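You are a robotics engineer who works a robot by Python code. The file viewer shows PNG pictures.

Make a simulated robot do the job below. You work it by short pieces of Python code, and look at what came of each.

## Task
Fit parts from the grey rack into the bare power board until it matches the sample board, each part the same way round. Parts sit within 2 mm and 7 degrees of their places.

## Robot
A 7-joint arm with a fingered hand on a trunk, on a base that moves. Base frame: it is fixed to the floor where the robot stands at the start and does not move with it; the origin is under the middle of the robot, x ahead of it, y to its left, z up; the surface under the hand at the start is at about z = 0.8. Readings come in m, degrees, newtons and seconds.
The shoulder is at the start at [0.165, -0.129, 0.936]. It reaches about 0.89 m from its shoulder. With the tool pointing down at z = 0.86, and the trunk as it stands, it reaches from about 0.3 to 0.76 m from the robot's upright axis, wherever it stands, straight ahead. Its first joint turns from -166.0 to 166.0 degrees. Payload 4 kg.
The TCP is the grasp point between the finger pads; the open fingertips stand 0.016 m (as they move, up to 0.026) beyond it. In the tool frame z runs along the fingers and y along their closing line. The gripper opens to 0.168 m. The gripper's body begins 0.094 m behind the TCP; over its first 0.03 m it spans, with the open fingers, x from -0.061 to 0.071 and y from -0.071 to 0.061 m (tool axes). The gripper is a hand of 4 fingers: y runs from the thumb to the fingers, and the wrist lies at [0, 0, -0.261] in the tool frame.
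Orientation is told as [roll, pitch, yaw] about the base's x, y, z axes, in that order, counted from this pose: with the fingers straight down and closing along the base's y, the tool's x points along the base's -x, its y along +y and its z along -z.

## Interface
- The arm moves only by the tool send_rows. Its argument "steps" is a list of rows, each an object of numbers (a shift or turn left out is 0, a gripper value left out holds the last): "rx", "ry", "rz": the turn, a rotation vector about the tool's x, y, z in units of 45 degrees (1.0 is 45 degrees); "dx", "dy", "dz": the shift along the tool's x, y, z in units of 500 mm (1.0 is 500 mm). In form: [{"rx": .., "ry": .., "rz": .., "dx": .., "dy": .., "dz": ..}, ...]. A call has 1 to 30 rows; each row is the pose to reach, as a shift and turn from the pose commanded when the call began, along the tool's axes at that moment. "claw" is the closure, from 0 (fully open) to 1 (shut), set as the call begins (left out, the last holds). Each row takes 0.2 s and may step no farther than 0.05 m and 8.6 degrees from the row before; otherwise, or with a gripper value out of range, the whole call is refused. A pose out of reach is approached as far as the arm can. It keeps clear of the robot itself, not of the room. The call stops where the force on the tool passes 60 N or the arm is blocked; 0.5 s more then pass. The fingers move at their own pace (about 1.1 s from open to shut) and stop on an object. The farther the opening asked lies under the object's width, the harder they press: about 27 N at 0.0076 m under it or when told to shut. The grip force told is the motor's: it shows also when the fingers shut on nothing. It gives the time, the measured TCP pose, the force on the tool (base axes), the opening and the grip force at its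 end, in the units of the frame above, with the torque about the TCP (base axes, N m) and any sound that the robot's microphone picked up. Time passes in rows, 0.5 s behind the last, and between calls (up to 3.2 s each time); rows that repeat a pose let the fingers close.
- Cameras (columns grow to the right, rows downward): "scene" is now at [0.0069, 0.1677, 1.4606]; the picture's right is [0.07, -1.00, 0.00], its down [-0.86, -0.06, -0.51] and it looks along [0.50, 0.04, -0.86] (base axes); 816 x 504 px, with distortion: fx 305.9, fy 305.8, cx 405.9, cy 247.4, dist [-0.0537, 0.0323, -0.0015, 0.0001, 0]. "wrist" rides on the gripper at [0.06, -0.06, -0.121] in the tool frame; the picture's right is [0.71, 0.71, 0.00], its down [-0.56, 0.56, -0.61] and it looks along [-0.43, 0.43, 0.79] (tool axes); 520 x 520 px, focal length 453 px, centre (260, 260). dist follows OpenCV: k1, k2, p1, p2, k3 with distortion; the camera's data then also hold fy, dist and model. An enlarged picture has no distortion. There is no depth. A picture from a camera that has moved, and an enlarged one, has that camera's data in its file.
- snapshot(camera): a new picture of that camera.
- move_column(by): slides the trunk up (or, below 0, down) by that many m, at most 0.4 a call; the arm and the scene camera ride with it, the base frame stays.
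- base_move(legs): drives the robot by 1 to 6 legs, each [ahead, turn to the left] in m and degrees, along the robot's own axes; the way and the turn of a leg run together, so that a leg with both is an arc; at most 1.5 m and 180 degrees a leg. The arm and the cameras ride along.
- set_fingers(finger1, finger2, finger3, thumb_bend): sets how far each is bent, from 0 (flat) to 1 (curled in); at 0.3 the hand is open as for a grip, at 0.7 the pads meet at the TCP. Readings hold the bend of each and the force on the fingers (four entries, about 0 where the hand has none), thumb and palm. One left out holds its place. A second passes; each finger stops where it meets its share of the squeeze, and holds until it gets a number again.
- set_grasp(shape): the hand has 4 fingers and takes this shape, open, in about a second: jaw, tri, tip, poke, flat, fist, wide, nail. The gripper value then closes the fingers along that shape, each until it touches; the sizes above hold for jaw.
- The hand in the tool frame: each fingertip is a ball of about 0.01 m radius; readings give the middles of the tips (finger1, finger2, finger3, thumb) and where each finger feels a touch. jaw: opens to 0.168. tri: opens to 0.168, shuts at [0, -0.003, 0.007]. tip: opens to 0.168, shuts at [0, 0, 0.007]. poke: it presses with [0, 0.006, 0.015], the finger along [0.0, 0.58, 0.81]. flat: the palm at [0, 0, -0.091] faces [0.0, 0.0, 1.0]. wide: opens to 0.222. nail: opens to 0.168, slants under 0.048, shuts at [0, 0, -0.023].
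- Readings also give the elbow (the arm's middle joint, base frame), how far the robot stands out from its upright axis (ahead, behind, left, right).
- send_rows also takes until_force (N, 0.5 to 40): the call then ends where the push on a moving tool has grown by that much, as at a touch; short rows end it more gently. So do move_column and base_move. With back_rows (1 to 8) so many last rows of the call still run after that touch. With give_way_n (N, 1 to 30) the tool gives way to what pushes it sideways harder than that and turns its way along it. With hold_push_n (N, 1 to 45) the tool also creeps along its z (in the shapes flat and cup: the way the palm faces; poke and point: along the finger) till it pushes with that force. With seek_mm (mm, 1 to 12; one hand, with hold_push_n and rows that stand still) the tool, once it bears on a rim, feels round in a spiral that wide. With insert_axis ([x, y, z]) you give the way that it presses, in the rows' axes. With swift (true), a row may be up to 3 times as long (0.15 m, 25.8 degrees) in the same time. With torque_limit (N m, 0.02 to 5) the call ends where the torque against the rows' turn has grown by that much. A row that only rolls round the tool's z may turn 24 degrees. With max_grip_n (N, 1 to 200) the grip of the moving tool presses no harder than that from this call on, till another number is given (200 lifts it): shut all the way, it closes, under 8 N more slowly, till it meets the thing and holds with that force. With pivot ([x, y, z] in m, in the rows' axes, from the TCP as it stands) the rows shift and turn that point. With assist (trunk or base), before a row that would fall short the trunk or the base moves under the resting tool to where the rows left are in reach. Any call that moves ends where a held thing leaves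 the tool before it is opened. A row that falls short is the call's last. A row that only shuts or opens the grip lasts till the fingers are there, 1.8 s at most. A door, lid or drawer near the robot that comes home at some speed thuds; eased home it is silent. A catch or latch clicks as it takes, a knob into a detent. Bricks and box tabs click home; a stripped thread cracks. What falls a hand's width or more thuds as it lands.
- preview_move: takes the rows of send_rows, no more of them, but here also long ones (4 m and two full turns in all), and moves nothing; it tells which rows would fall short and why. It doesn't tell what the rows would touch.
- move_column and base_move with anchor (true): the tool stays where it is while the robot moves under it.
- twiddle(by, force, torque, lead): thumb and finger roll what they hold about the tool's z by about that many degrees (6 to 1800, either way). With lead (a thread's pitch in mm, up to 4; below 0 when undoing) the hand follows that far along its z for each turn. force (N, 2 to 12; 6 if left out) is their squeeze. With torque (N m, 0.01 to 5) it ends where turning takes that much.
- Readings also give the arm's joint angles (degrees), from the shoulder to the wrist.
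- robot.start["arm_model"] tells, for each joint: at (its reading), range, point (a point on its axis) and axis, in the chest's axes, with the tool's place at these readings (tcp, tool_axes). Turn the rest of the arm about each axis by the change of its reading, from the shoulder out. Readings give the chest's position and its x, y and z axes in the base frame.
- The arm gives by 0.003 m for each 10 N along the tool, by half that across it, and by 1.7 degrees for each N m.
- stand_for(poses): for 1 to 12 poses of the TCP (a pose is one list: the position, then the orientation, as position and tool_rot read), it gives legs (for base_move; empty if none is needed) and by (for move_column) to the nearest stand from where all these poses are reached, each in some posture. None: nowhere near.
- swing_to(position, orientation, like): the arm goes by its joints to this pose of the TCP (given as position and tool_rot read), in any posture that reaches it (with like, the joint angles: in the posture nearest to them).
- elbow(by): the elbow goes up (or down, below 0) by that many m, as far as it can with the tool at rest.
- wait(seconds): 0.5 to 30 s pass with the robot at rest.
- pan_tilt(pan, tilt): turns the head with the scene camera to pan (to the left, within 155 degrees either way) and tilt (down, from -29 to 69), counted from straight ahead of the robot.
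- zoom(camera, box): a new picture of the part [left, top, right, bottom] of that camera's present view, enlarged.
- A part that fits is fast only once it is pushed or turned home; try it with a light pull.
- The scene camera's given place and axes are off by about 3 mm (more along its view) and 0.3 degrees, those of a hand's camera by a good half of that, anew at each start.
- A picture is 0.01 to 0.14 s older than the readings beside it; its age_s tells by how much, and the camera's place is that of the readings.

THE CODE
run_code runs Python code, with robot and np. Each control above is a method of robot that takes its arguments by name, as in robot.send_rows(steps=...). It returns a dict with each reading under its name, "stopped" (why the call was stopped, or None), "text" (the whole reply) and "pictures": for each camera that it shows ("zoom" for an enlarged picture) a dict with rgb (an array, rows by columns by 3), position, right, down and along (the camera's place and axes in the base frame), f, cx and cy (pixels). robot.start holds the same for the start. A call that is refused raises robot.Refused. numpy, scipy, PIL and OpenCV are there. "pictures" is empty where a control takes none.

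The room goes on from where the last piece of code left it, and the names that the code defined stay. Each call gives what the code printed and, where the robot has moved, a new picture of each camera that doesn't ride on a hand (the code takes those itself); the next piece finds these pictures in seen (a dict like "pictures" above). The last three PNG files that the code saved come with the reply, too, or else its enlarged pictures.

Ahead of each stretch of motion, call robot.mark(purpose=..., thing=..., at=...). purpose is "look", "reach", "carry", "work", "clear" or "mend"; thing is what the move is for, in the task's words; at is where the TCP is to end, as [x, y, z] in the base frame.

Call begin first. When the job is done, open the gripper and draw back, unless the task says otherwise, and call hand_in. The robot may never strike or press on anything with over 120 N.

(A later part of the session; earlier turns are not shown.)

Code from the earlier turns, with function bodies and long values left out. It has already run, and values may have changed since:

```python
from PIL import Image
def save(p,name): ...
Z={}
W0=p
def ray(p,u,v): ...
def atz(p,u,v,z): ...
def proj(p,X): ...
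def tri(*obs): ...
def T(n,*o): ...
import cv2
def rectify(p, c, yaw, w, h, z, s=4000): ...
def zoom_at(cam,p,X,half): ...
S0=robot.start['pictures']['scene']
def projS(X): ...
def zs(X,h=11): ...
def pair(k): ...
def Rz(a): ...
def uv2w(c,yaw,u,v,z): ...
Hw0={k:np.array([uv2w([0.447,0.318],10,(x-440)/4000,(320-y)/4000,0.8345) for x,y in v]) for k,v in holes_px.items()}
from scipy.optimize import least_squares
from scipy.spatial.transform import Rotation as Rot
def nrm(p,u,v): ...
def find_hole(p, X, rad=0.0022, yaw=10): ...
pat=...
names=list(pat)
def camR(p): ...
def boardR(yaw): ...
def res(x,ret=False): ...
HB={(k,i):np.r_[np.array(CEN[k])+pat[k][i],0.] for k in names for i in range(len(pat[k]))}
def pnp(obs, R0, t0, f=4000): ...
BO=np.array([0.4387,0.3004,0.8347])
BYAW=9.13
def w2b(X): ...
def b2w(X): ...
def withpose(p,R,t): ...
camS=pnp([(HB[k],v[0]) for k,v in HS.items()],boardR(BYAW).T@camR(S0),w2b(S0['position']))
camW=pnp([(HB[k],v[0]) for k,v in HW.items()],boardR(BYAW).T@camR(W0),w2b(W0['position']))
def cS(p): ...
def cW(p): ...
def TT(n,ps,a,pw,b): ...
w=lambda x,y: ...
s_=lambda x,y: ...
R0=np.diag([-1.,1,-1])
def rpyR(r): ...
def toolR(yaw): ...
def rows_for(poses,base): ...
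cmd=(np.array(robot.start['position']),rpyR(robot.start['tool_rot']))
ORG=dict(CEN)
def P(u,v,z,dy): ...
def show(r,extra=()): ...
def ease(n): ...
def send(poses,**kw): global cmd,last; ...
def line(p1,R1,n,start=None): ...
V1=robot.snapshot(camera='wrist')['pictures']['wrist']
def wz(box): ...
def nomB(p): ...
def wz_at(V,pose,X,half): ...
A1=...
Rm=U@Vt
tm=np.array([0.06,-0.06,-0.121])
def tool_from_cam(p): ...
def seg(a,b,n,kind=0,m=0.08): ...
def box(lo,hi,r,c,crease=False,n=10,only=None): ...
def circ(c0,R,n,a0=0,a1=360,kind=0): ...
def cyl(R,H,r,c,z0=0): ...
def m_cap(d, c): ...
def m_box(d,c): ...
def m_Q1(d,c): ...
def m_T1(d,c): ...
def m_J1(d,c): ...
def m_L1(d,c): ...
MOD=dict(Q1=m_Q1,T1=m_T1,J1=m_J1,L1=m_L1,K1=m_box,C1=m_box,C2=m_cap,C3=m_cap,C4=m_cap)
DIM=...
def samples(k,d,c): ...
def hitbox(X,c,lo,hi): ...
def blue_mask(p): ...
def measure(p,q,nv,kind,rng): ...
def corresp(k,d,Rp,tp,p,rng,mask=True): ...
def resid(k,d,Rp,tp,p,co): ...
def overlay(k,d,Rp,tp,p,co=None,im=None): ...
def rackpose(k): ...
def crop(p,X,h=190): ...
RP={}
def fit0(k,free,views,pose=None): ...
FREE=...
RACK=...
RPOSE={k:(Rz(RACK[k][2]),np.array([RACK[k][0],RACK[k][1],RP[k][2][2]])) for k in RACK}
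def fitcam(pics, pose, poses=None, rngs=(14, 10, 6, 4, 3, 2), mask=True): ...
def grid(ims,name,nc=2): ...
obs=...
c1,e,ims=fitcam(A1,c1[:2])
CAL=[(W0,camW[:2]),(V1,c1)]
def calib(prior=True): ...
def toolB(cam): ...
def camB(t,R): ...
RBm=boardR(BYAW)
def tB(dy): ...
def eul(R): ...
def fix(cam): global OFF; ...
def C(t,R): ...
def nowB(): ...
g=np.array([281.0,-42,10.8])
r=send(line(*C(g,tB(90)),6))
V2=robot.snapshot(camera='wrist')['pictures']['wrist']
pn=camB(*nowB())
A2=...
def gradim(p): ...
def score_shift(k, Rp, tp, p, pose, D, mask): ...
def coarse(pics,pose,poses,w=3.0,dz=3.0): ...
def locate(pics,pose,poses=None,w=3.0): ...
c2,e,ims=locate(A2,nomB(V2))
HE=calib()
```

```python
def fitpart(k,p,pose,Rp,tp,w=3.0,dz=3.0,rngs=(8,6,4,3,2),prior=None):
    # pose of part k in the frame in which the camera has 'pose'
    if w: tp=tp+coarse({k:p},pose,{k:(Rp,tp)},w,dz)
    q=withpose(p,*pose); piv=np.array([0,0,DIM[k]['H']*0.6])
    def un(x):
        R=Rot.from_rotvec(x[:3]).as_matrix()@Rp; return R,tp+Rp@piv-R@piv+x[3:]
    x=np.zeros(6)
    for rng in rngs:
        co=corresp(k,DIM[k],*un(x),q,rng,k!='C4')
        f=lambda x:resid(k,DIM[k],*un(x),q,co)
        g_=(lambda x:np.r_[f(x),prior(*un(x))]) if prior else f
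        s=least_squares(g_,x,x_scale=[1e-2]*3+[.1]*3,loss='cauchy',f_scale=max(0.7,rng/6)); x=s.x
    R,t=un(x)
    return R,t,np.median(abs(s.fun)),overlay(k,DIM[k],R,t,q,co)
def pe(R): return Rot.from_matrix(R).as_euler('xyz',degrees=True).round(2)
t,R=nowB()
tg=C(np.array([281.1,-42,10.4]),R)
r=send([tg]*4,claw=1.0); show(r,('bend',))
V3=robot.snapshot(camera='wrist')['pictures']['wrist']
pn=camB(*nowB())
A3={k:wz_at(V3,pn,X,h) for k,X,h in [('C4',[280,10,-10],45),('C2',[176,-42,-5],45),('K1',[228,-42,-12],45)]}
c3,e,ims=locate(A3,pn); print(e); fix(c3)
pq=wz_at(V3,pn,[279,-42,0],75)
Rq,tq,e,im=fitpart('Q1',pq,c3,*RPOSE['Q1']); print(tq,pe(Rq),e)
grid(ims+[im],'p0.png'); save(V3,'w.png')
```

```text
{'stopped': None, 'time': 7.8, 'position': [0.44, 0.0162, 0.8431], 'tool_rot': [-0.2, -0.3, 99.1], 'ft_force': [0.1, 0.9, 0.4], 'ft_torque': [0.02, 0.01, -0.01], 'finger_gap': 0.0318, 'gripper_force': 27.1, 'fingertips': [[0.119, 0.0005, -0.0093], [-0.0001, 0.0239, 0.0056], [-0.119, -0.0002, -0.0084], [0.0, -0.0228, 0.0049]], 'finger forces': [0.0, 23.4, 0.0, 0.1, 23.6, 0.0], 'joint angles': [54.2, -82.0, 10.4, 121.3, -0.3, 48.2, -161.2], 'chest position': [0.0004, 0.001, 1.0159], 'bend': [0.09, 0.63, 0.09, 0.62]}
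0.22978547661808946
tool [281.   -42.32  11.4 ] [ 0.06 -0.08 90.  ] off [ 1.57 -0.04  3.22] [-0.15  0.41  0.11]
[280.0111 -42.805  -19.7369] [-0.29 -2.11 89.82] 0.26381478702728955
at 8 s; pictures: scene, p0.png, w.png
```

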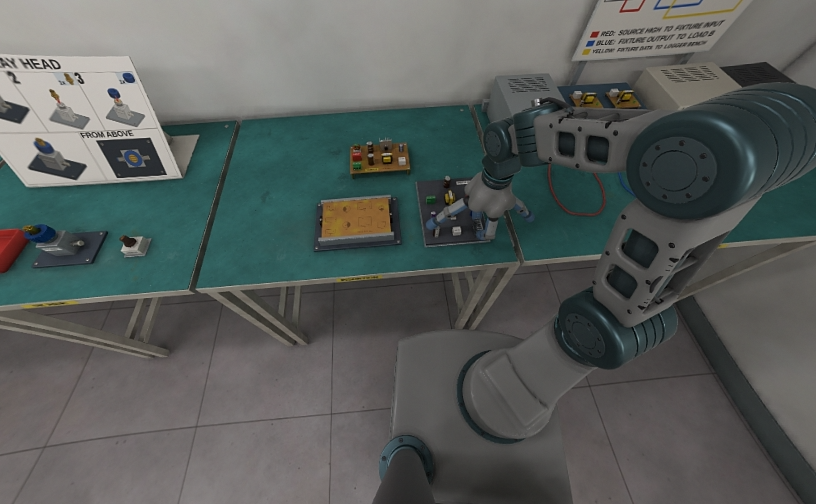

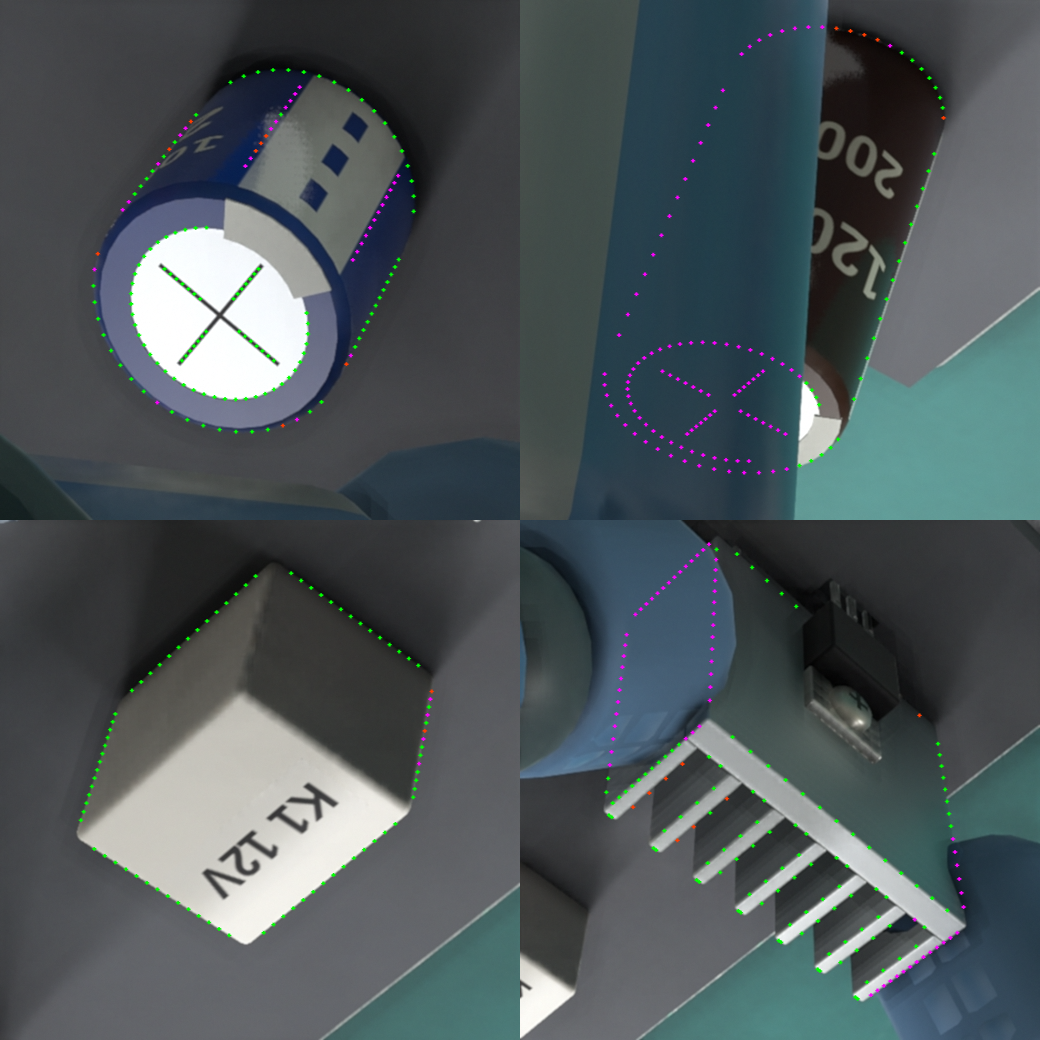

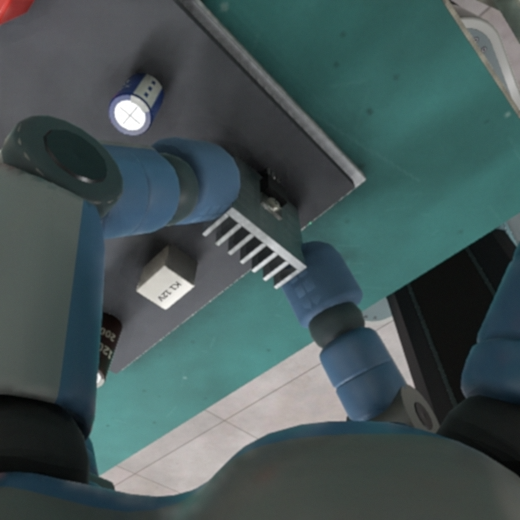

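```python
def ss(t): t=np.clip(t,0,1); return 3*t**2-2*t**3
def arc(goal,ztop,n,pre=3,post=2,turn=None,up=2,dn=3):
    # goal: commanded pose; ztop: commanded height of the way (m)
    p0,Ra=cmd;p1,R1=goal;N=pre+n+post;out=[]
    rv=Rot.from_matrix(R1@Ra.T).as_rotvec()
    if turn is not None and np.sign(rv[2])!=np.sign(turn) and abs(turn)>150:
        a=np.linalg.norm(rv); rv=rv*(a-2*np.pi)/a
    if turn is not None and abs(turn)>150:   # half turns: yaw about the upright, the small tilt apart
        Ry=Rz(turn); rest=Rot.from_matrix(R1@(Ry@Ra).T).as_rotvec()
    for i in range(1,N+1):
        t=np.clip((i-pre)/n,0,1);s=ss(t)
        t2=np.clip((i-pre)/n,0,1);sr=np.interp(t2,np.linspace(0,1,201),np.r_[0,np.cumsum(np.minimum(1,np.minimum(np.linspace(0,1,200),np.linspace(1,0,200))*n/2.5+0.1))]/np.sum(np.minimum(1,np.minimum(np.linspace(0,1,200),np.linspace(1,0,200))*n/2.5+0.1)))
        p=p0+(p1-p0)*s
        p[2]=p0[2]+(ztop-p0[2])*ss(i/(pre+up))+(p1[2]-ztop)*ss((i-(N-post-dn))/(post+dn))
        if turn is not None and abs(turn)>150: R=Rot.from_rotvec(rest*sr).as_matrix()@Rz(turn*sr)@Ra
        else: R=Rot.from_rotvec(rv*sr).as_matrix()@Ra
        out.append((p,R))
    out[-1]=(p1,R1)
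    return out
def inhand(Rp,tp,cam):
    t,R=toolB(cam); return R.T@Rp,R.T@(tp-t)
def tool_for(G,Rp,tp):
    R=Rp@G[0].T; return tp-R@G[1],R
G=inhand(Rq,tq,c3); print(G[1])
k='Q1'
t,R=tool_for(G,np.eye(3),np.r_[ORG[k],14.]); print(t,eul(R))
robot.mark(purpose='carry',thing='heat sink Q1',at=list(map(float,b2w(t-[0,0,14]))))
r=send(arc(C(t,R),b2w([0,0,60])[2],14,pre=4,post=2)); show(r)
V4=robot.snapshot(camera='wrist')['pictures']['wrist']; save(V4,'w.png')
pn=camB(*nowB())
pq=wz_at(V4,pn,np.r_[ORG[k],22],90); save(pq,'p0.png')
```

```text
[-0.9462  0.4472 31.1395]
[ 1.6295 48.8555 45.0934] [ 2.1699 -0.3748  0.18  ]
STOP time: 11.1
position: [0.4723, 0.2074, 0.8933]
tool_rot: [1.2, -1.0, 43.2]
ft_force: [-0.9, 0.3, 0.1]
ft_torque: [-0.07, -0.01, -0.01]
finger_gap: 0.0143
gripper_force: 0.1
shape: tip
bend: [0.05, 0.68, 0.06, 0.66]
finger forces: [0.1, 0.0, 0.0, 0.0, 0.0, 0.0]
fingertips: [[0.1231, 0.0007, -0.0124], [0.0002, 0.0156, 0.0075], [-0.1233, 0.0006, -0.0118], [0.0, -0.0166, 0.0072]]
joint angles: [33.0, -79.3, 20.3, 96.3, -2.4, 62.3, -84.6]
elbow: [0.2835, -0.0012, 1.2504]
joints allow a turn about the tool's z of: [260.0, -80.0]
trunk travel left (down, up): [-0.501, 0.089]
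robot x, y, heading: [-0.0022, 0.004, 0.1]
stands out: [0.576, 0.255, 0.307, 0.267]
chest position: [0.0003, 0.0024, 1.0173]
chest axes: [[1.0, -0.0002, -0.0004], [0.0002, 1.0, -0.0013], [0.0004, 0.0013, 1.0]]
head pan, tilt: [4.0, 59.6]
heard: thud
stopped in row 14: the held thing left the tool; the commanded pose is now the measured one
{'stopped': 'stopped in row 14: the held thing left the tool; the commanded pose is now the measured one', 'time': 11.1, 'position': [0.4723, 0.2074, 0.8933], 'tool_rot': [1.2, -1.0, 43.2], 'ft_force': [-0.9, 0.3, 0.1], 'ft_torque': [-0.07, -0.01, -0.01], 'finger_gap': 0.0143, 'gripper_force': 0.1, 'fingertips': [[0.1231, 0.0007, -0.0124], [0.0002, 0.0156, 0.0075], [-0.1233, 0.0006, -0.0118], [0.0, -0.0166, 0.0072]], 'finger forces': [0.1, 0.0, 0.0, 0.0, 0.0, 0.0], 'joint angles': [33.0, -79.3, 20.3, 96.3, -2.4, 62.3, -84.6], 'chest position': [0.0003, 0.0024, 1.0173]}
at 11 s; pictures: scene, w.png, p0.png
```

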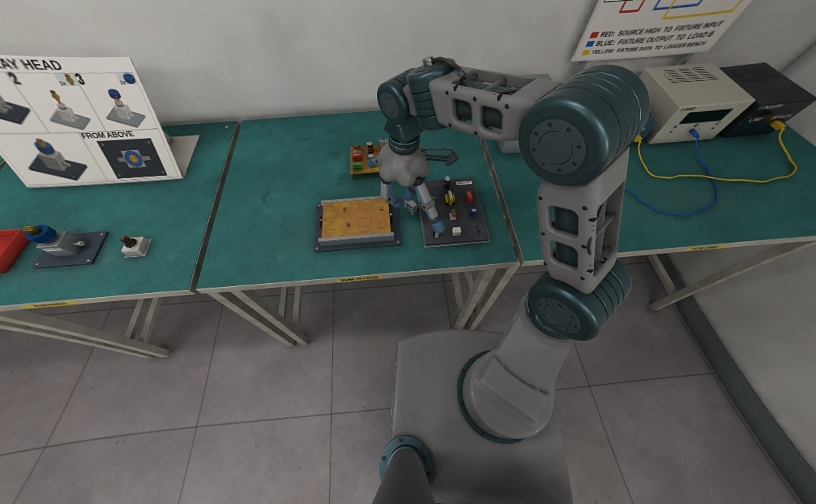

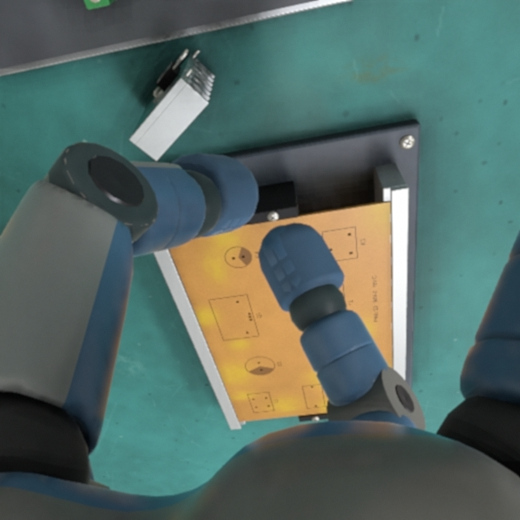

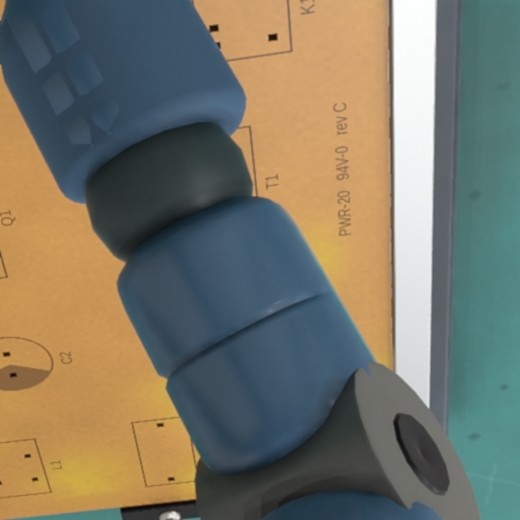

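```python
pa=wz([115,30,255,170]); pb=wz([130,35,230,135]); pc=wz([150,140,420,410]); pd=wz([130,120,290,280])
grid([p['rgb'] for p in (pa,pb,pc,pd)],'p0.png')
z=robot.zoom(camera='scene',box=[385,175,505,250])['pictures']['zoom']; save(z,'p1.png'); print({k:v for k,v in z.items() if k!='rgb'})
pn=nomB(V4)
for uv in [(130,142),(157,160),(209,104),(181,79)]: print(atz(withpose(V4,*pn),*uv,0))
```

```text
{'position': array([0.007 , 0.1679, 1.462 ]), 'right': array([ 0.0704, -0.9975,  0.0001]), 'down': array([-0.8607, -0.0608, -0.5055]), 'along': array([ 0.5043,  0.0355, -0.8628]), 'f': 2038.4, 'cx': 145.2, 'cy': 485.7, 'age_s': 0.027}
[114.6102  68.9      0.    ]
[104.5016  60.4944  -0.    ]
[123.8945  32.0025   0.    ]
[135.3648  40.0575   0.    ]
at 11 s; pictures: p0.png, p1.png
```

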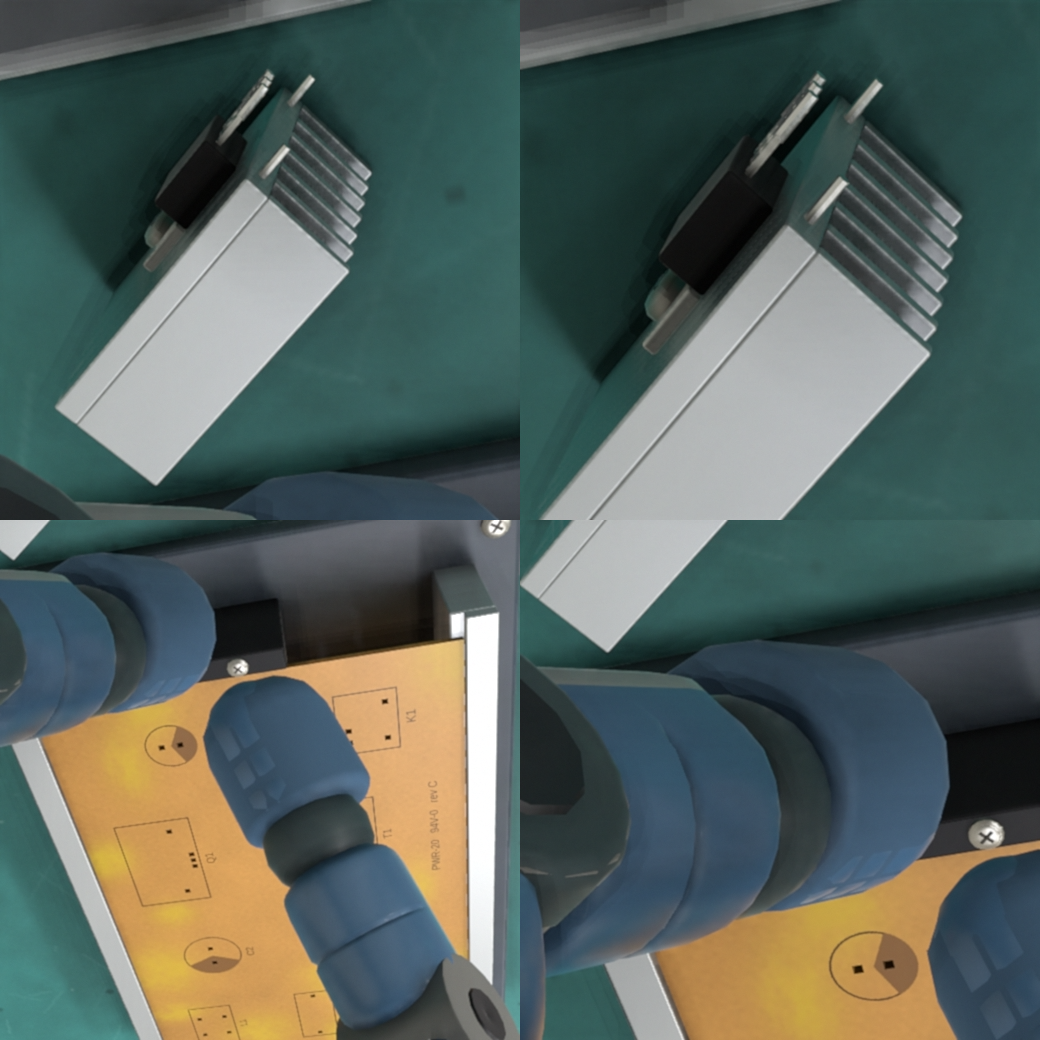

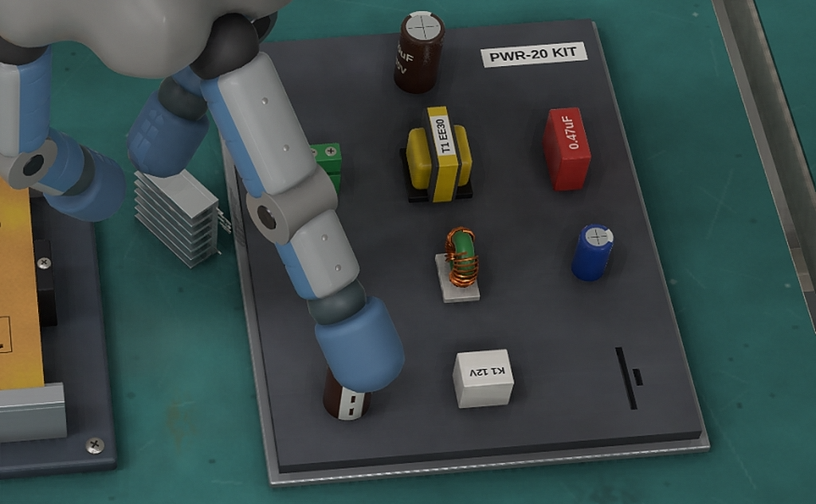

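```python
def board_obs(V,pose,keys=None,half=55,rad=0.0016):
    obs=[];q0=withpose(V,*pose)
    for k in keys or names:
        Xc=np.mean([HB[k,i] for i in range(len(pat[k]))],0);u,v=proj(q0,Xc)
        if not(5<u<515 and 5<v<440): continue
        p=wz_at(V,pose,Xc,half); q=withpose(p,RBm@pose[0],b2w(pose[1]))
        for i in range(len(pat[k])):
            a=find_hole(q,b2w(HB[k,i]),rad if not(k=='Q1' and i>1) else min(rad,0.001),BYAW)
            if a is not None and 2.1<a[2]<3.2: obs.append((HB[k,i],nrm(p,*a[0]),(k,i),w2b(a[1])))
    return obs
def board_cam(V,pose,keys=None,verbose=True):
    o=board_obs(V,pose,[k for k in (keys or names)],rad=0.0022)
    d=np.array([x[3]-x[0] for x in o]); md=np.median(d,0); o=[x for x,e in zip(o,d) if np.linalg.norm(e-md)<1.2]
    c=pnp(o,*pose)
    o=board_obs(V,c[:2],keys,rad=0.0007); c=pnp(o,*c[:2])
    if verbose: print('holes',len(o),sorted(set(x[2][0] for x in o)),'rms',round(c[2],2))
    return c[:2]
def cam_guess(V):
    dR,dt,RB,tB_=HE; Rn=camR(V); return RB.T@Rn@dR,RB.T@(V['position']*1000+Rn@dt-tB_)
c4=board_cam(V4,cam_guess(V4)); print(c4[1],cam_guess(V4)[1])
cmd=(np.array(last['position']),rpyR(last['tool_rot']))
CAL.append((V4,c4)); HE=calib(); fix(c4)
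q=withpose(pa,*c4)
a=atz(q,55,407,-0.5);b=atz(q,248,180,-0.5);c_=atz(q,156,486,-0.5)
zl=(a-b)/np.linalg.norm(a-b); xl=np.array([0,0,-1.]); yl=np.cross(zl,xl)
Rq=np.c_[xl,yl,zl]; tq=b+6*yl+17*xl
Rq,tq,e,im=fitpart('Q1',pa,c4,Rq,tq,w=2,dz=3); print(tq,Rq,e)
for nme,uv in dict(pin_root=(264,176),pin_tip=(286,148)).items():
    o,d=ray(q,*uv); o=Rq.T@(o-tq);d=Rq.T@d; print(nme,o+d*(-13-o[0])/d[0])
save(dict(rgb=im),'p0.png')
im=rectify(withpose(Z['board'],RBm@camS[0],b2w(camS[1])),b2w([20,15,0]),BYAW,0.26,0.18,b2w([0,0,-23.5])[2]); Image.fromarray(im).save('p1.png')
TT('plate screw fr',Z['board'],(641,118),Z['wboard'],(24,244));TT('plate screw nr',Z['board'],(666,384),Z['wboard'],(220,47))
TT('plate corner fr',Z['board'],(660,110),Z['wboard'],(4,241))
TT('rail far end',Z['board'],(616,96),Z['wboard'],(50,279))
TT('rail far end in',Z['board'],(618,108),Z['wboard'],(60,268))
TT('clamp screw',Z['board'],(618,213),Z['wboard'],(143,199))
TT('tray nl',Z['rackB'],(104,424),Z['wrack'],(511,232));TT('tray fl',Z['rackA'],(41,122),Z['wrack'],(273,503))
```

```text
holes 17 ['C1', 'C2', 'C4', 'K1', 'L1', 'Q1'] rms 0.13
[186.1064  -0.2026 180.5252] [185.9154  -0.632  180.3774]
mount [ 0.06   0.094 -0.082] [0.49 0.43 0.14] board [-1.38  0.33 -1.43] [-0.022  0.043  0.103]
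[[ 0.04 -0.03  0.6   0.04 -0.    0.05]
 [ 0.11  0.29 -0.37 -0.05  0.03 -0.06]
 [-0.08 -0.27 -0.14  0.03 -0.01  0.03]
 [-0.07  0.01 -0.09 -0.03 -0.05 -0.03]]
tool [99.55 17.19 62.12] [ 1.21 -1.09 33.93] off [-0.83 -2.56  3.52] [ 0.07 -0.06 -0.14]
[132.2026  35.9883 -12.3203] [[-0.0151 -0.8193 -0.5732]
 [ 0.008  -0.5733  0.8193]
 [-0.9999  0.0078  0.0152]] 0.07009229612162028
pin_root [-13.      -4.1935  -0.0987]
pin_tip [-13.      -4.3015  -3.8665]
plate screw fr [ 80.2   83.44 -21.55] 0.26
plate screw nr [ 80.24 -52.53 -21.93] 0.3
plate corner fr [ 88.79  87.96 -22.39] 0.12
rail far end [69.97 78.21  0.97] 0.01
rail far end in [70.49 70.45  1.48] 0.59
clamp screw [66.72 16.45  1.45] 0.16
tray nl [144.15 -71.08 -29.52] 0.64
tray fl [144.43 142.16 -26.7 ] 0.21
at 11 s; pictures: p0.png, p1.png
```

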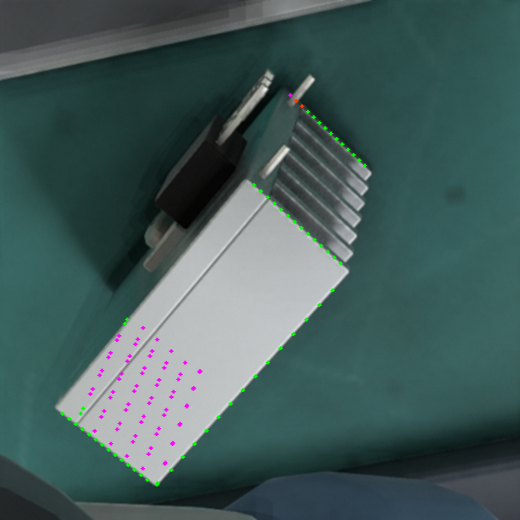

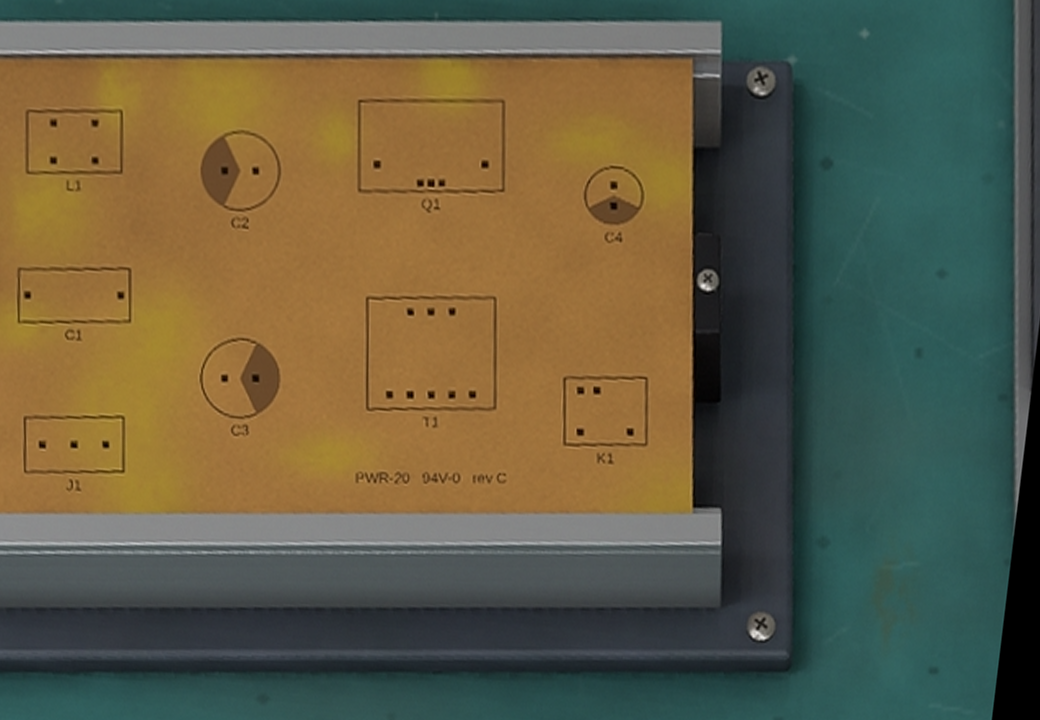

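```python
def scene_cam(keys=('L1','C1','J1','C2','C3','Q1','T1','K1','C4')):
    sn=robot.snapshot(camera='scene')['pictures']['scene']
    g=(camS[0],camS[1]+RBm.T@(sn['position']-S0['position'])*1000);c=g
    pics={k:zs(Hw0[k].mean(0),11) for k in keys}
    for rad in (0.0018,0.0008):
        o=[]
        for k,p in pics.items():
            q=withpose(p,RBm@c[0],b2w(c[1]))
            for i in range(len(pat[k])):
                if k=='Q1' and i>1: continue
                a=find_hole(q,b2w(HB[k,i]),rad,BYAW)
                if a is not None and 2.0<a[2]<3.2: o.append((HB[k,i],nrm(p,*a[0])))
        c=pnp(o,*c[:2]); 
    print('scene holes',len(o),c[1],c[2]); return c[:2]
cs4=scene_cam()
t,R=toolB(c4)
def in_tool(p,pose,uv,axis,val):
    o,d=ray(withpose(p,*pose),*uv);o=R.T@(o-t);d=R.T@d;return (o+d*(val-o[axis])/d[axis]).round(1)
print('base',in_tool(z,cs4,(225,45),1,0),'knuckle',in_tool(z,cs4,(268,213),1,13),'dark joint',in_tool(z,cs4,(338,303),1,0),'tip',in_tool(z,cs4,(362,358),1,0))
zq=zs(b2w([122,50,-14]),11)
DIM['Q1']['ft']=1.4
def m_Q1(d,c):
    a,H=d['a'],d['H'];y0,y1,y2=-6,-6+d['t'],-6+d['D'];o=[]
    o+=box([-a,y0,0],[a,y2,H],d['r'],c,crease=True,n=14,only=lambda ax,s1,s2:(ax==0 and s1==0) or ax==1 or ax==2)
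    top=c[2]>H+10
    for i in range(7):
        x=(-a+d['ft']/2)+i*(2*a-d['ft'])/6
        for s in (-1,1):
            if abs(x+s*d['ft']/2)<a-0.1: o.append(seg([x+s*(d['ft']/2-0.03),y1,H],[x+s*(d['ft']/2-0.03),y2,H],4,m=0.2)+(0,))
        o.append(seg([x-0.4,y2,H],[x+0.4,y2,H],2,m=0.3)+(0,))
        if i<6: o.append(seg([x+1,y1,H],[x+4.5,y1,H],2,m=0.3)+(0,))
    o=[(e[0],e[1],e[2]&top,e[3]) if len(e)==5 else e for e in o]
    return o,[([-5.3,-11,-1],[5.3,-6.3,20])]
MOD['Q1']=m_Q1
def fitmulti(k,views,Rp,tp,rngs=(10,8,6,4,3,2),flat=False):
    piv=np.array([0,0,DIM[k]['H']*0.6]);vs=[withpose(p,*c) for p,c in views]
    def un(x):
        R=Rot.from_rotvec(x[:3]*([0,0,1] if flat else 1)).as_matrix()@Rp; return R,tp+Rp@piv-R@piv+x[3:]
    x=np.zeros(6)
    for rng in rngs:
        cos=[corresp(k,DIM[k],*un(x),q,rng,k!='C4') for q in vs]
        s=least_squares(lambda x:np.r_[np.concatenate([resid(k,DIM[k],*un(x),q,co) for q,co in zip(vs,cos)]),x[:3]*0.1],x,x_scale=[1e-2]*3+[.1]*3,loss='cauchy',f_scale=max(0.7,rng/6)); x=s.x
    return *un(x),np.median(abs(s.fun)),[overlay(k,DIM[k],*un(x),q,co) for q,co in zip(vs,cos)]
Rq=np.c_[xl,yl,zl]
Rq,tq,e,ims=fitmulti('Q1',[(pa,c4),(zq,cs4)],Rq,tq,flat=True); print(tq,Rq,e)
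Image.fromarray(np.hstack([ims[0][:504],ims[1]])).save('p0.png')
z2=robot.zoom(camera='scene',box=[360,130,480,250])['pictures']['zoom']; save(z2,'p1.png')
```

```text
scene holes 29 [  65.8377 -450.3806  632.1448] 0.06692573894468774
base [ 45.5   0.  -95.7] knuckle [ 84.6  13.  -61.9] dark joint [108.3   0.  -28.1] tip [122.5   0.  -12.6]
[131.5664  36.3034 -14.7195] [[ 0.     -0.8189 -0.5739]
 [ 0.     -0.5739  0.8189]
 [-1.      0.      0.    ]] 0.3141400504048824
at 11 s; pictures: p0.png, p1.png
```

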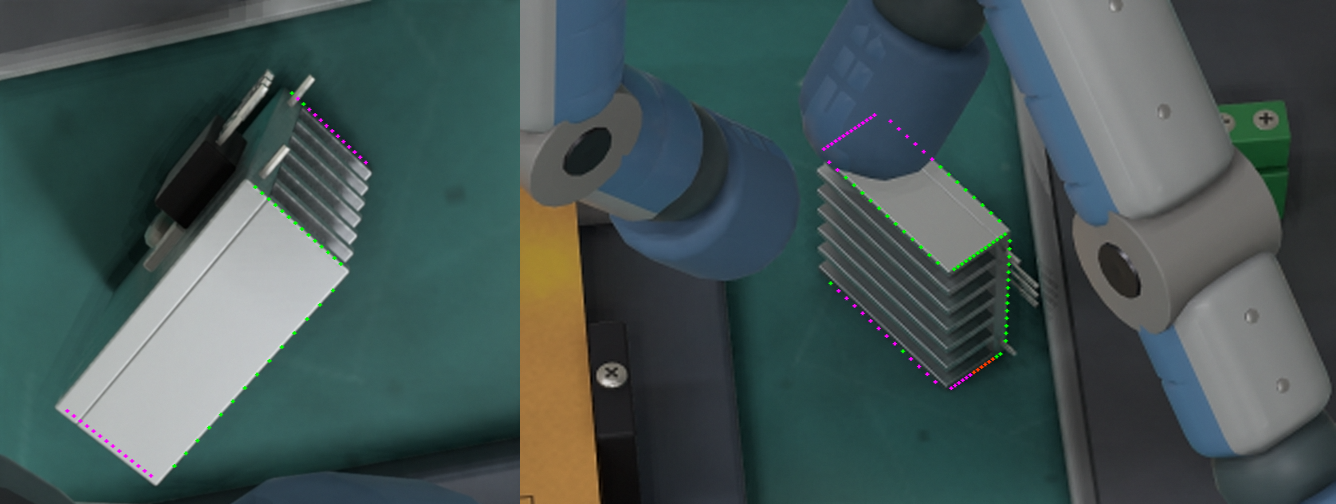

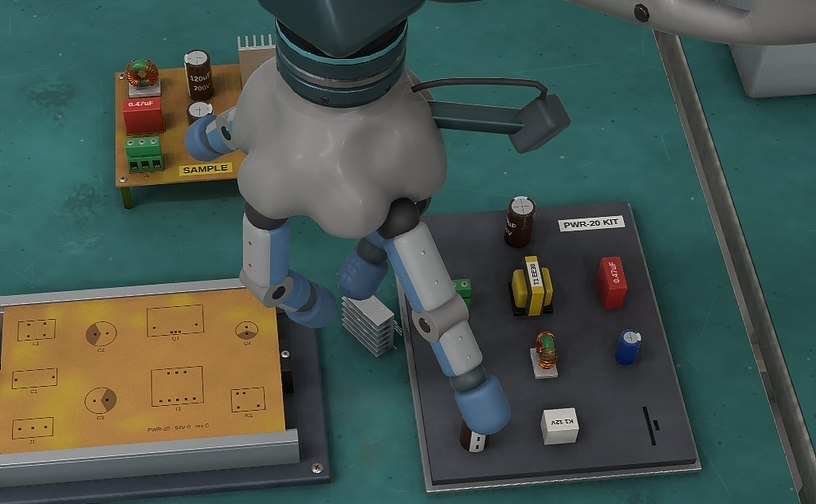

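```python
best=None
for dz in np.arange(-4,3.1,1):
    dvec=(c4[1]-np.array([122,50,4]));dvec/=dvec[2]
    r_=fitmulti('Q1',[(pa,c4),(zq,cs4)],np.c_[xl,yl,zl],np.array([132.0,36.1,-12.3])+dvec*dz,rngs=(6,4,3,2))
    n=sum(((im==[0,255,0]).all(2)).sum() for im in r_[3]); print(dz,r_[1],r_[0][2],round(r_[2],2),n)
    if best is None or n>best[0]: best=(n,r_)
Rq,tq,e,ims=best[1]
Image.fromarray(np.hstack([ims[0][:504],ims[1]])).save('p0.png')
def Ry(a):
    a=np.radians(a);return np.array([[np.cos(a),0,np.sin(a)],[0,1,0],[-np.sin(a),0,np.cos(a)]])
def grasp_in_part(beta,px,pz,zb=6.5):
    Rt=Ry(-beta)@tB(-90)          # leans toward the part's -x
    return np.array([px,1,pz])-Rt[:,2]*zb,Rt
gt,gR=grasp_in_part(45,-10.5,28)
pick=(Rq@gt+tq,Rq@gR); place=(gt+[0,50,0.5],gR)
print(pick,place)
seq=[C(pick[0]+[0,0,60],pick[1]),C(*pick),C(pick[0]+[0,0,80],pick[1]),C(place[0]+[0,0,60],place[1]),C(*place)]
r=robot.preview_move(steps=rows_for(seq[:2],cmd)); print(r['text'])
r=robot.preview_move(steps=rows_for(seq,cmd)); print(r['text'])
```

```text
-4.0 [131.6495  36.5898 -14.7604] [-0.9998 -0.015   0.0112] 0.39 521
-3.0 [131.6493  36.5911 -14.7615] [-0.9998 -0.0151  0.0113] 0.38 523
-2.0 [131.649   36.5913 -14.7607] [-0.9998 -0.0151  0.0112] 0.39 523
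-1.0 [131.649   36.5905 -14.7611] [-0.9998 -0.0151  0.0112] 0.39 523
0.0 [131.6489  36.5902 -14.7608] [-0.9998 -0.0151  0.0112] 0.39 523
1.0 [131.8115  35.891  -12.7652] [-0.9995  0.0291  0.0149] 0.39 321
2.0 [132.918   36.404  -12.0597] [-0.9988 -0.0457  0.0164] 0.45 413
3.0 [133.1629  36.4888 -11.8204] [-0.9981 -0.06    0.0171] 0.46 400
(array([112.1226,  62.5053,   0.6841]), array([[ 0.3996, -0.8209,  0.408 ],
       [-0.593 , -0.5709, -0.5678],
       [ 0.699 , -0.0151, -0.7149]])) (array([-15.0962,  51.    ,  33.0962]), array([[-0.7071, -0.    ,  0.7071],
       [ 0.    ,  1.    ,  0.    ],
       [-0.7071, -0.    , -0.7071]]))
every row is in reach
fingertips at the last pose, as now bent (base frame): [[0.459, 0.147, 0.929], [0.505, 0.206, 0.828], [0.588, 0.267, 0.754], [0.523, 0.188, 0.828]]
would fall short: row 3, 4, 5 (row 3: joint 6 at its end (1 is at the shoulder); short by 0.021 m and 0.0 degrees; no clear posture reaches the last pose from here; it does with the base 0.2 m ahead and 0.0 to the left; it does with the tool turned by [9.0, 9.0, -8.0] degrees about the base axes; with assist the robot looks for a place from which the rows are in reach)
fingertips at the last pose, as now bent (base frame): [[0.47, 0.42, 0.786], [0.498, 0.322, 0.86], [0.499, 0.247, 0.961], [0.474, 0.318, 0.86]]
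at 11 s; pictures: scene, p0.png
```

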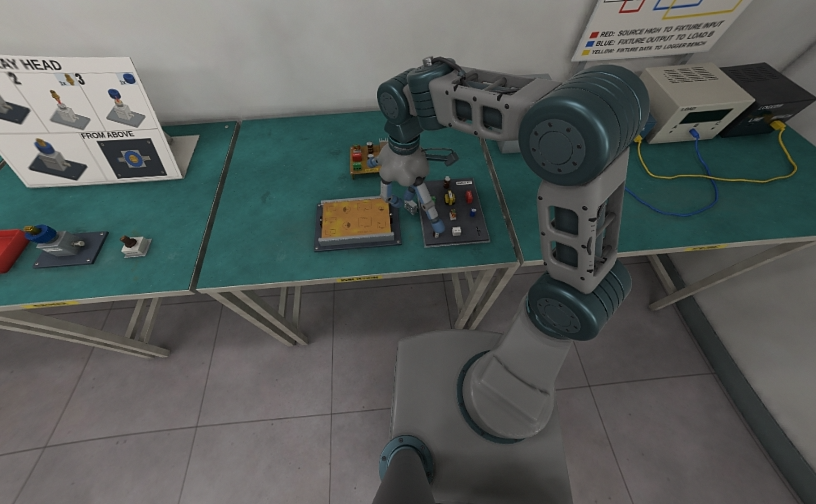

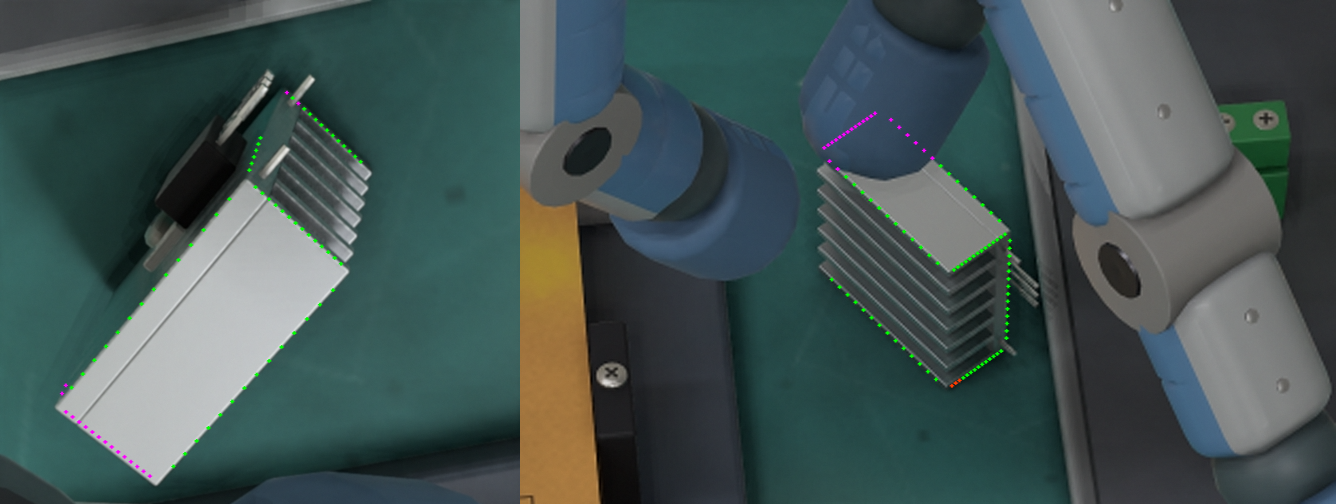

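```python
DIM['Q1']['H']=35.0; RPOSE['Q1']=(RPOSE['Q1'][0],np.array([280,-42,-21.6]))
Rq,tq,e,ims=fitmulti('Q1',[(pa,c4),(zq,cs4)],np.c_[xl,yl,zl],np.array([131.6,36.4,-14.7]),rngs=(6,4,3,2),flat=True); print(tq,Rq,e)
AM=robot.start['arm_model']
def fk(q,chest=(0.0004,0.001,1.0159)):
    Rr=np.eye(3);tt=np.zeros(3);pts=[]
    for i in range(7):
        a=np.array(AM['axis'][i]);p=np.array(AM['point'][i]);pts.append(Rr@p+tt+chest)
        Ri=Rot.from_rotvec(a/np.linalg.norm(a)*np.radians(q[i]-AM['at'][i])).as_matrix()
        tt=Rr@(p-Ri@p)+tt;Rr=Rr@Ri
    return Rr@AM['tcp']+tt+chest,Rr@np.array(AM['tool_axes']).T,np.array(pts)
def ik(p,R,j1,q0,dz=0):
    def r(x):
        a,b,_=fk(np.r_[j1,x],np.array([0.0004,0.001,1.0159+dz]));return np.r_[(a-p)*1000,np.degrees(Rot.from_matrix(b@R.T).as_rotvec())*5]
    s=least_squares(r,q0);return np.r_[j1,s.x],np.linalg.norm(s.fun)
print(fk(last['joint angles'])[0],last['position'])
for beta in (45,40):
    gt,gR=grasp_in_part(beta,-10.5,28)
    for nme,(t_,R_),q0 in (('pick',(Rq@gt+tq,Rq@gR),[-70,30,80,0,100,-85]),('place',(gt+[0,50,0.5],gR),[-60,20,90,20,100,40])):
        for dz in (0,0.085):
            for j1 in (30,0,-30,-60,-90,-120):
                q,e=ik(b2w(t_),RBm@R_,j1,np.array(q0)+[-(j1-30),0,0,0,0,0] if False else np.array(q0)+[(30-j1)*1.0,0,0,0,0,0],dz); print(beta,nme,dz,q.round(0),round(e,1))
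```

```text
[131.5669  36.2998 -14.7147] [[ 0.     -0.819  -0.5737]
 [ 0.     -0.5737  0.819 ]
 [-1.      0.      0.    ]] 0.2724994007054197
[0.4712 0.2068 0.8927] [0.4723, 0.2074, 0.8933]
45 pick 0 [ 30. -72.  80.  15.  -2. 125. -90.] 44.1
45 pick 0 [  0. -36.  67.  43. -14. 115. -83.] 0.0
45 pick 0 [-30.   7.  63.  53. -42. 113. -66.] 0.0
45 pick 0 [-60.  45.  77.  24. -36. 125. -80.] 0.0
45 pick 0 [-90.  79.  84.   8. -39. 128. -86.] 60.4
45 pick 0 [-120.  110.   83.    5.  -41.  123.  -85.] 132.2
45 pick 0.085 [ 30. -72.  88.  15.  -3. 116. -89.] 46.8
45 pick 0.085 [  0. -35.  81.  35. -19. 110. -79.] 0.0
45 pick 0.085 [-30.   8.  79.  42. -52. 110. -56.] 0.0
45 pick 0.085 [ -60.   32.   70.   60.   70.   77. -172.] 58.6
45 pick 0.085 [-90.  80.  94.   3. -44. 123. -80.] 68.4
45 pick 0.085 [-120.  110.   92.    1.  -45.  118.  -81.] 138.6
45 place 0 [ 30. -92.  80.   7. -42. 129.  92.] 86.6
45 place 0 [  0. -60.  81.   9. -40. 134.  91.] 15.6
45 place 0 [-30. -39.  64.  51. 112.  64. -49.] 43.0
45 place 0 [-60.   2.  66.  46. 109.  59. -56.] 25.5
45 place 0 [-90.  40.  67.  42.  98.  54. -54.] 46.3
45 place 0 [-120.   74.   68.   38.   86.   51.  -49.] 92.5
45 place 0.085 [ 30. -91.  90.   3. -47. 124.  98.] 90.3
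45 place 0.085 [  0. -75.  69.  55.  82.  70. -13.] 71.7
45 place 0.085 [-30. -39.  71.  54.  92.  68. -27.] 28.3
45 place 0.085 [-60.   2.  75.  48.  94.  62. -37.] 13.5
45 place 0.085 [-90.  41.  76.  42.  88.  56. -40.] 36.0
45 place 0.085 [-120.   75.   77.   37.   78.   52.  -38.] 83.7
40 pick 0 [ 30. -72.  82.  15.  -2. 127. -90.] 58.3
40 pick 0 [  0. -37.  80.  22.  -9. 128. -87.] 0.0
40 pick 0 [-30.   5.  68.  46. -32. 118. -74.] 0.0
40 pick 0 [-60.  43.  86.  11. -31. 134. -85.] 8.5
40 pick 0 [-90.  78.  85.   8. -39. 131. -84.] 72.7
40 pick 0 [-120.  109.   84.    6.  -42.  126.  -83.] 145.2
40 pick 0.085 [ 30. -72.  89.  15.  -3. 118. -89.] 62.2
40 pick 0.085 [  0. -36.  93.  14. -11. 123. -86.] 6.4
40 pick 0.085 [-30.   6.  84.  34. -37. 116. -69.] 0.0
40 pick 0.085 [-60.  44.  96.   8. -37. 127. -79.] 18.9
40 pick 0.085 [-90.  79.  94.   4. -44. 125. -78.] 81.7
40 pick 0.085 [-120.  109.   92.    2.  -46.  121.  -79.] 152.2
40 place 0 [ 30. -91.  80.   6. -41. 126.  90.] 74.5
40 place 0 [  0. -59.  80.   8. -39. 131.  89.] 4.3
40 place 0 [-30. -37.  60.  55. 105.  68. -43.] 31.4
40 place 0 [-60.   3.  62.  49. 105.  62. -53.] 16.3
40 place 0 [-90.  42.  64.  45.  94.  58. -52.] 38.3
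40 place 0 [-120.   92.   84.   -3.  -70.  129.   84.] 73.2
40 place 0.085 [ 30. -90.  90.   2. -46. 121.  96.] 77.3
40 place 0.085 [  0. -73.  67.  55.  77.  72. -10.] 55.1
40 place 0.085 [-30. -37.  69.  55.  87.  69. -24.] 13.7
40 place 0.085 [-60.   3.  72.  50.  90.  64. -35.] 1.4
40 place 0.085 [-90.  42.  74.  43.  83.  59. -39.] 25.6
40 place 0.085 [-120.   77.   75.   37.   74.   55.  -36.] 73.7
at 11 s; pictures: none, as the robot has not moved
```

```python
zsl=zs(b2w([282,-42,-21.6]),10)
im=rectify(withpose(zsl,RBm@cs4[0],b2w(cs4[1])),b2w([280,-42,0]),BYAW,0.05,0.07,b2w([0,0,-21.7])[2],12000); 
ze=robot.zoom(camera='scene',box=[430,215,550,300])['pictures']['zoom']
im2=rectify(withpose(ze,RBm@cs4[0],b2w(cs4[1])),b2w([280,-70,0]),BYAW,0.2,0.21,b2w([0,0,-31.7])[2],4000)
Image.fromarray(np.hstack([im,im2[:im.shape[0]]])).save('p0.png')
t,R=toolB(c4)
for nme,uv in dict(tip=(297,260),cylend=(313,290),dark=(319,308),mid=(340,362),kn=(372,400)).items(): print(nme,in_tool(V4,c4,uv,0,0))
print('disc',in_tool(V4,c4,(404,397),0,13))
RqR,tqR=RPOSE['Q1']
for beta in (57,52,47):
    gt,gR=grasp_in_part(beta,-8.2,27.5,7)
    pick=(Rq@gt+tq,Rq@gR); place=(RqR@gt+tqR,RqR@gR)
    mid=(np.array([200,10,110.]),tB(15))
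    seq=[C(pick[0]+[0,0,50],pick[1]),C(*pick),C(pick[0]+[0,0,40],pick[1]),C(*mid),C(place[0]+[0,0,60],place[1]),C(*place)]
    r=robot.preview_move(steps=rows_for(seq,cmd)); print(beta,r['text'])
```

```text
tip [ 0.  20.   6.8]
cylend [ 0.  27.2 -3.5]
dark [  0.   29.2 -10.9]
mid [  0.   36.2 -29.7]
kn [ -0.   50.6 -36.2]
disc [ 13.   45.1 -44.4]
57 would fall short: row 5, 6 (row 5: joint 2, 4 at its end (1 is at the shoulder); short by 0.017 m and 9.0 degrees; the last pose is in reach with the trunk moved by -0.25 m; with assist the robot looks for a place from which the rows are in reach)
fingertips at the last pose, as now bent (base frame): [[0.349, 0.005, 0.745], [0.43, 0.03, 0.838], [0.483, 0.027, 0.953], [0.434, 0.005, 0.838]]
52 would fall short: row 5, 6 (row 5: joint 2, 4 at its end (1 is at the shoulder); short by 0.01 m and 5.0 degrees; the last pose is in reach with the trunk moved by -0.25 m; with assist the robot looks for a place from which the rows are in reach)
fingertips at the last pose, as now bent (base frame): [[0.341, 0.003, 0.753], [0.43, 0.03, 0.838], [0.493, 0.028, 0.948], [0.434, 0.005, 0.838]]
47 would fall short: row 5, 6 (row 5: joint 2, 5 at its end (1 is at the shoulder); short by 0.075 m and 34.0 degrees; the last pose is in reach with the trunk moved by -0.1 m; with assist the robot looks for a place from which the rows are in reach)
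fingertips at the last pose, as now bent (base frame): [[0.334, 0.002, 0.761], [0.43, 0.03, 0.838], [0.502, 0.03, 0.942], [0.434, 0.005, 0.838]]
at 11 s; pictures: scene, p0.png
```

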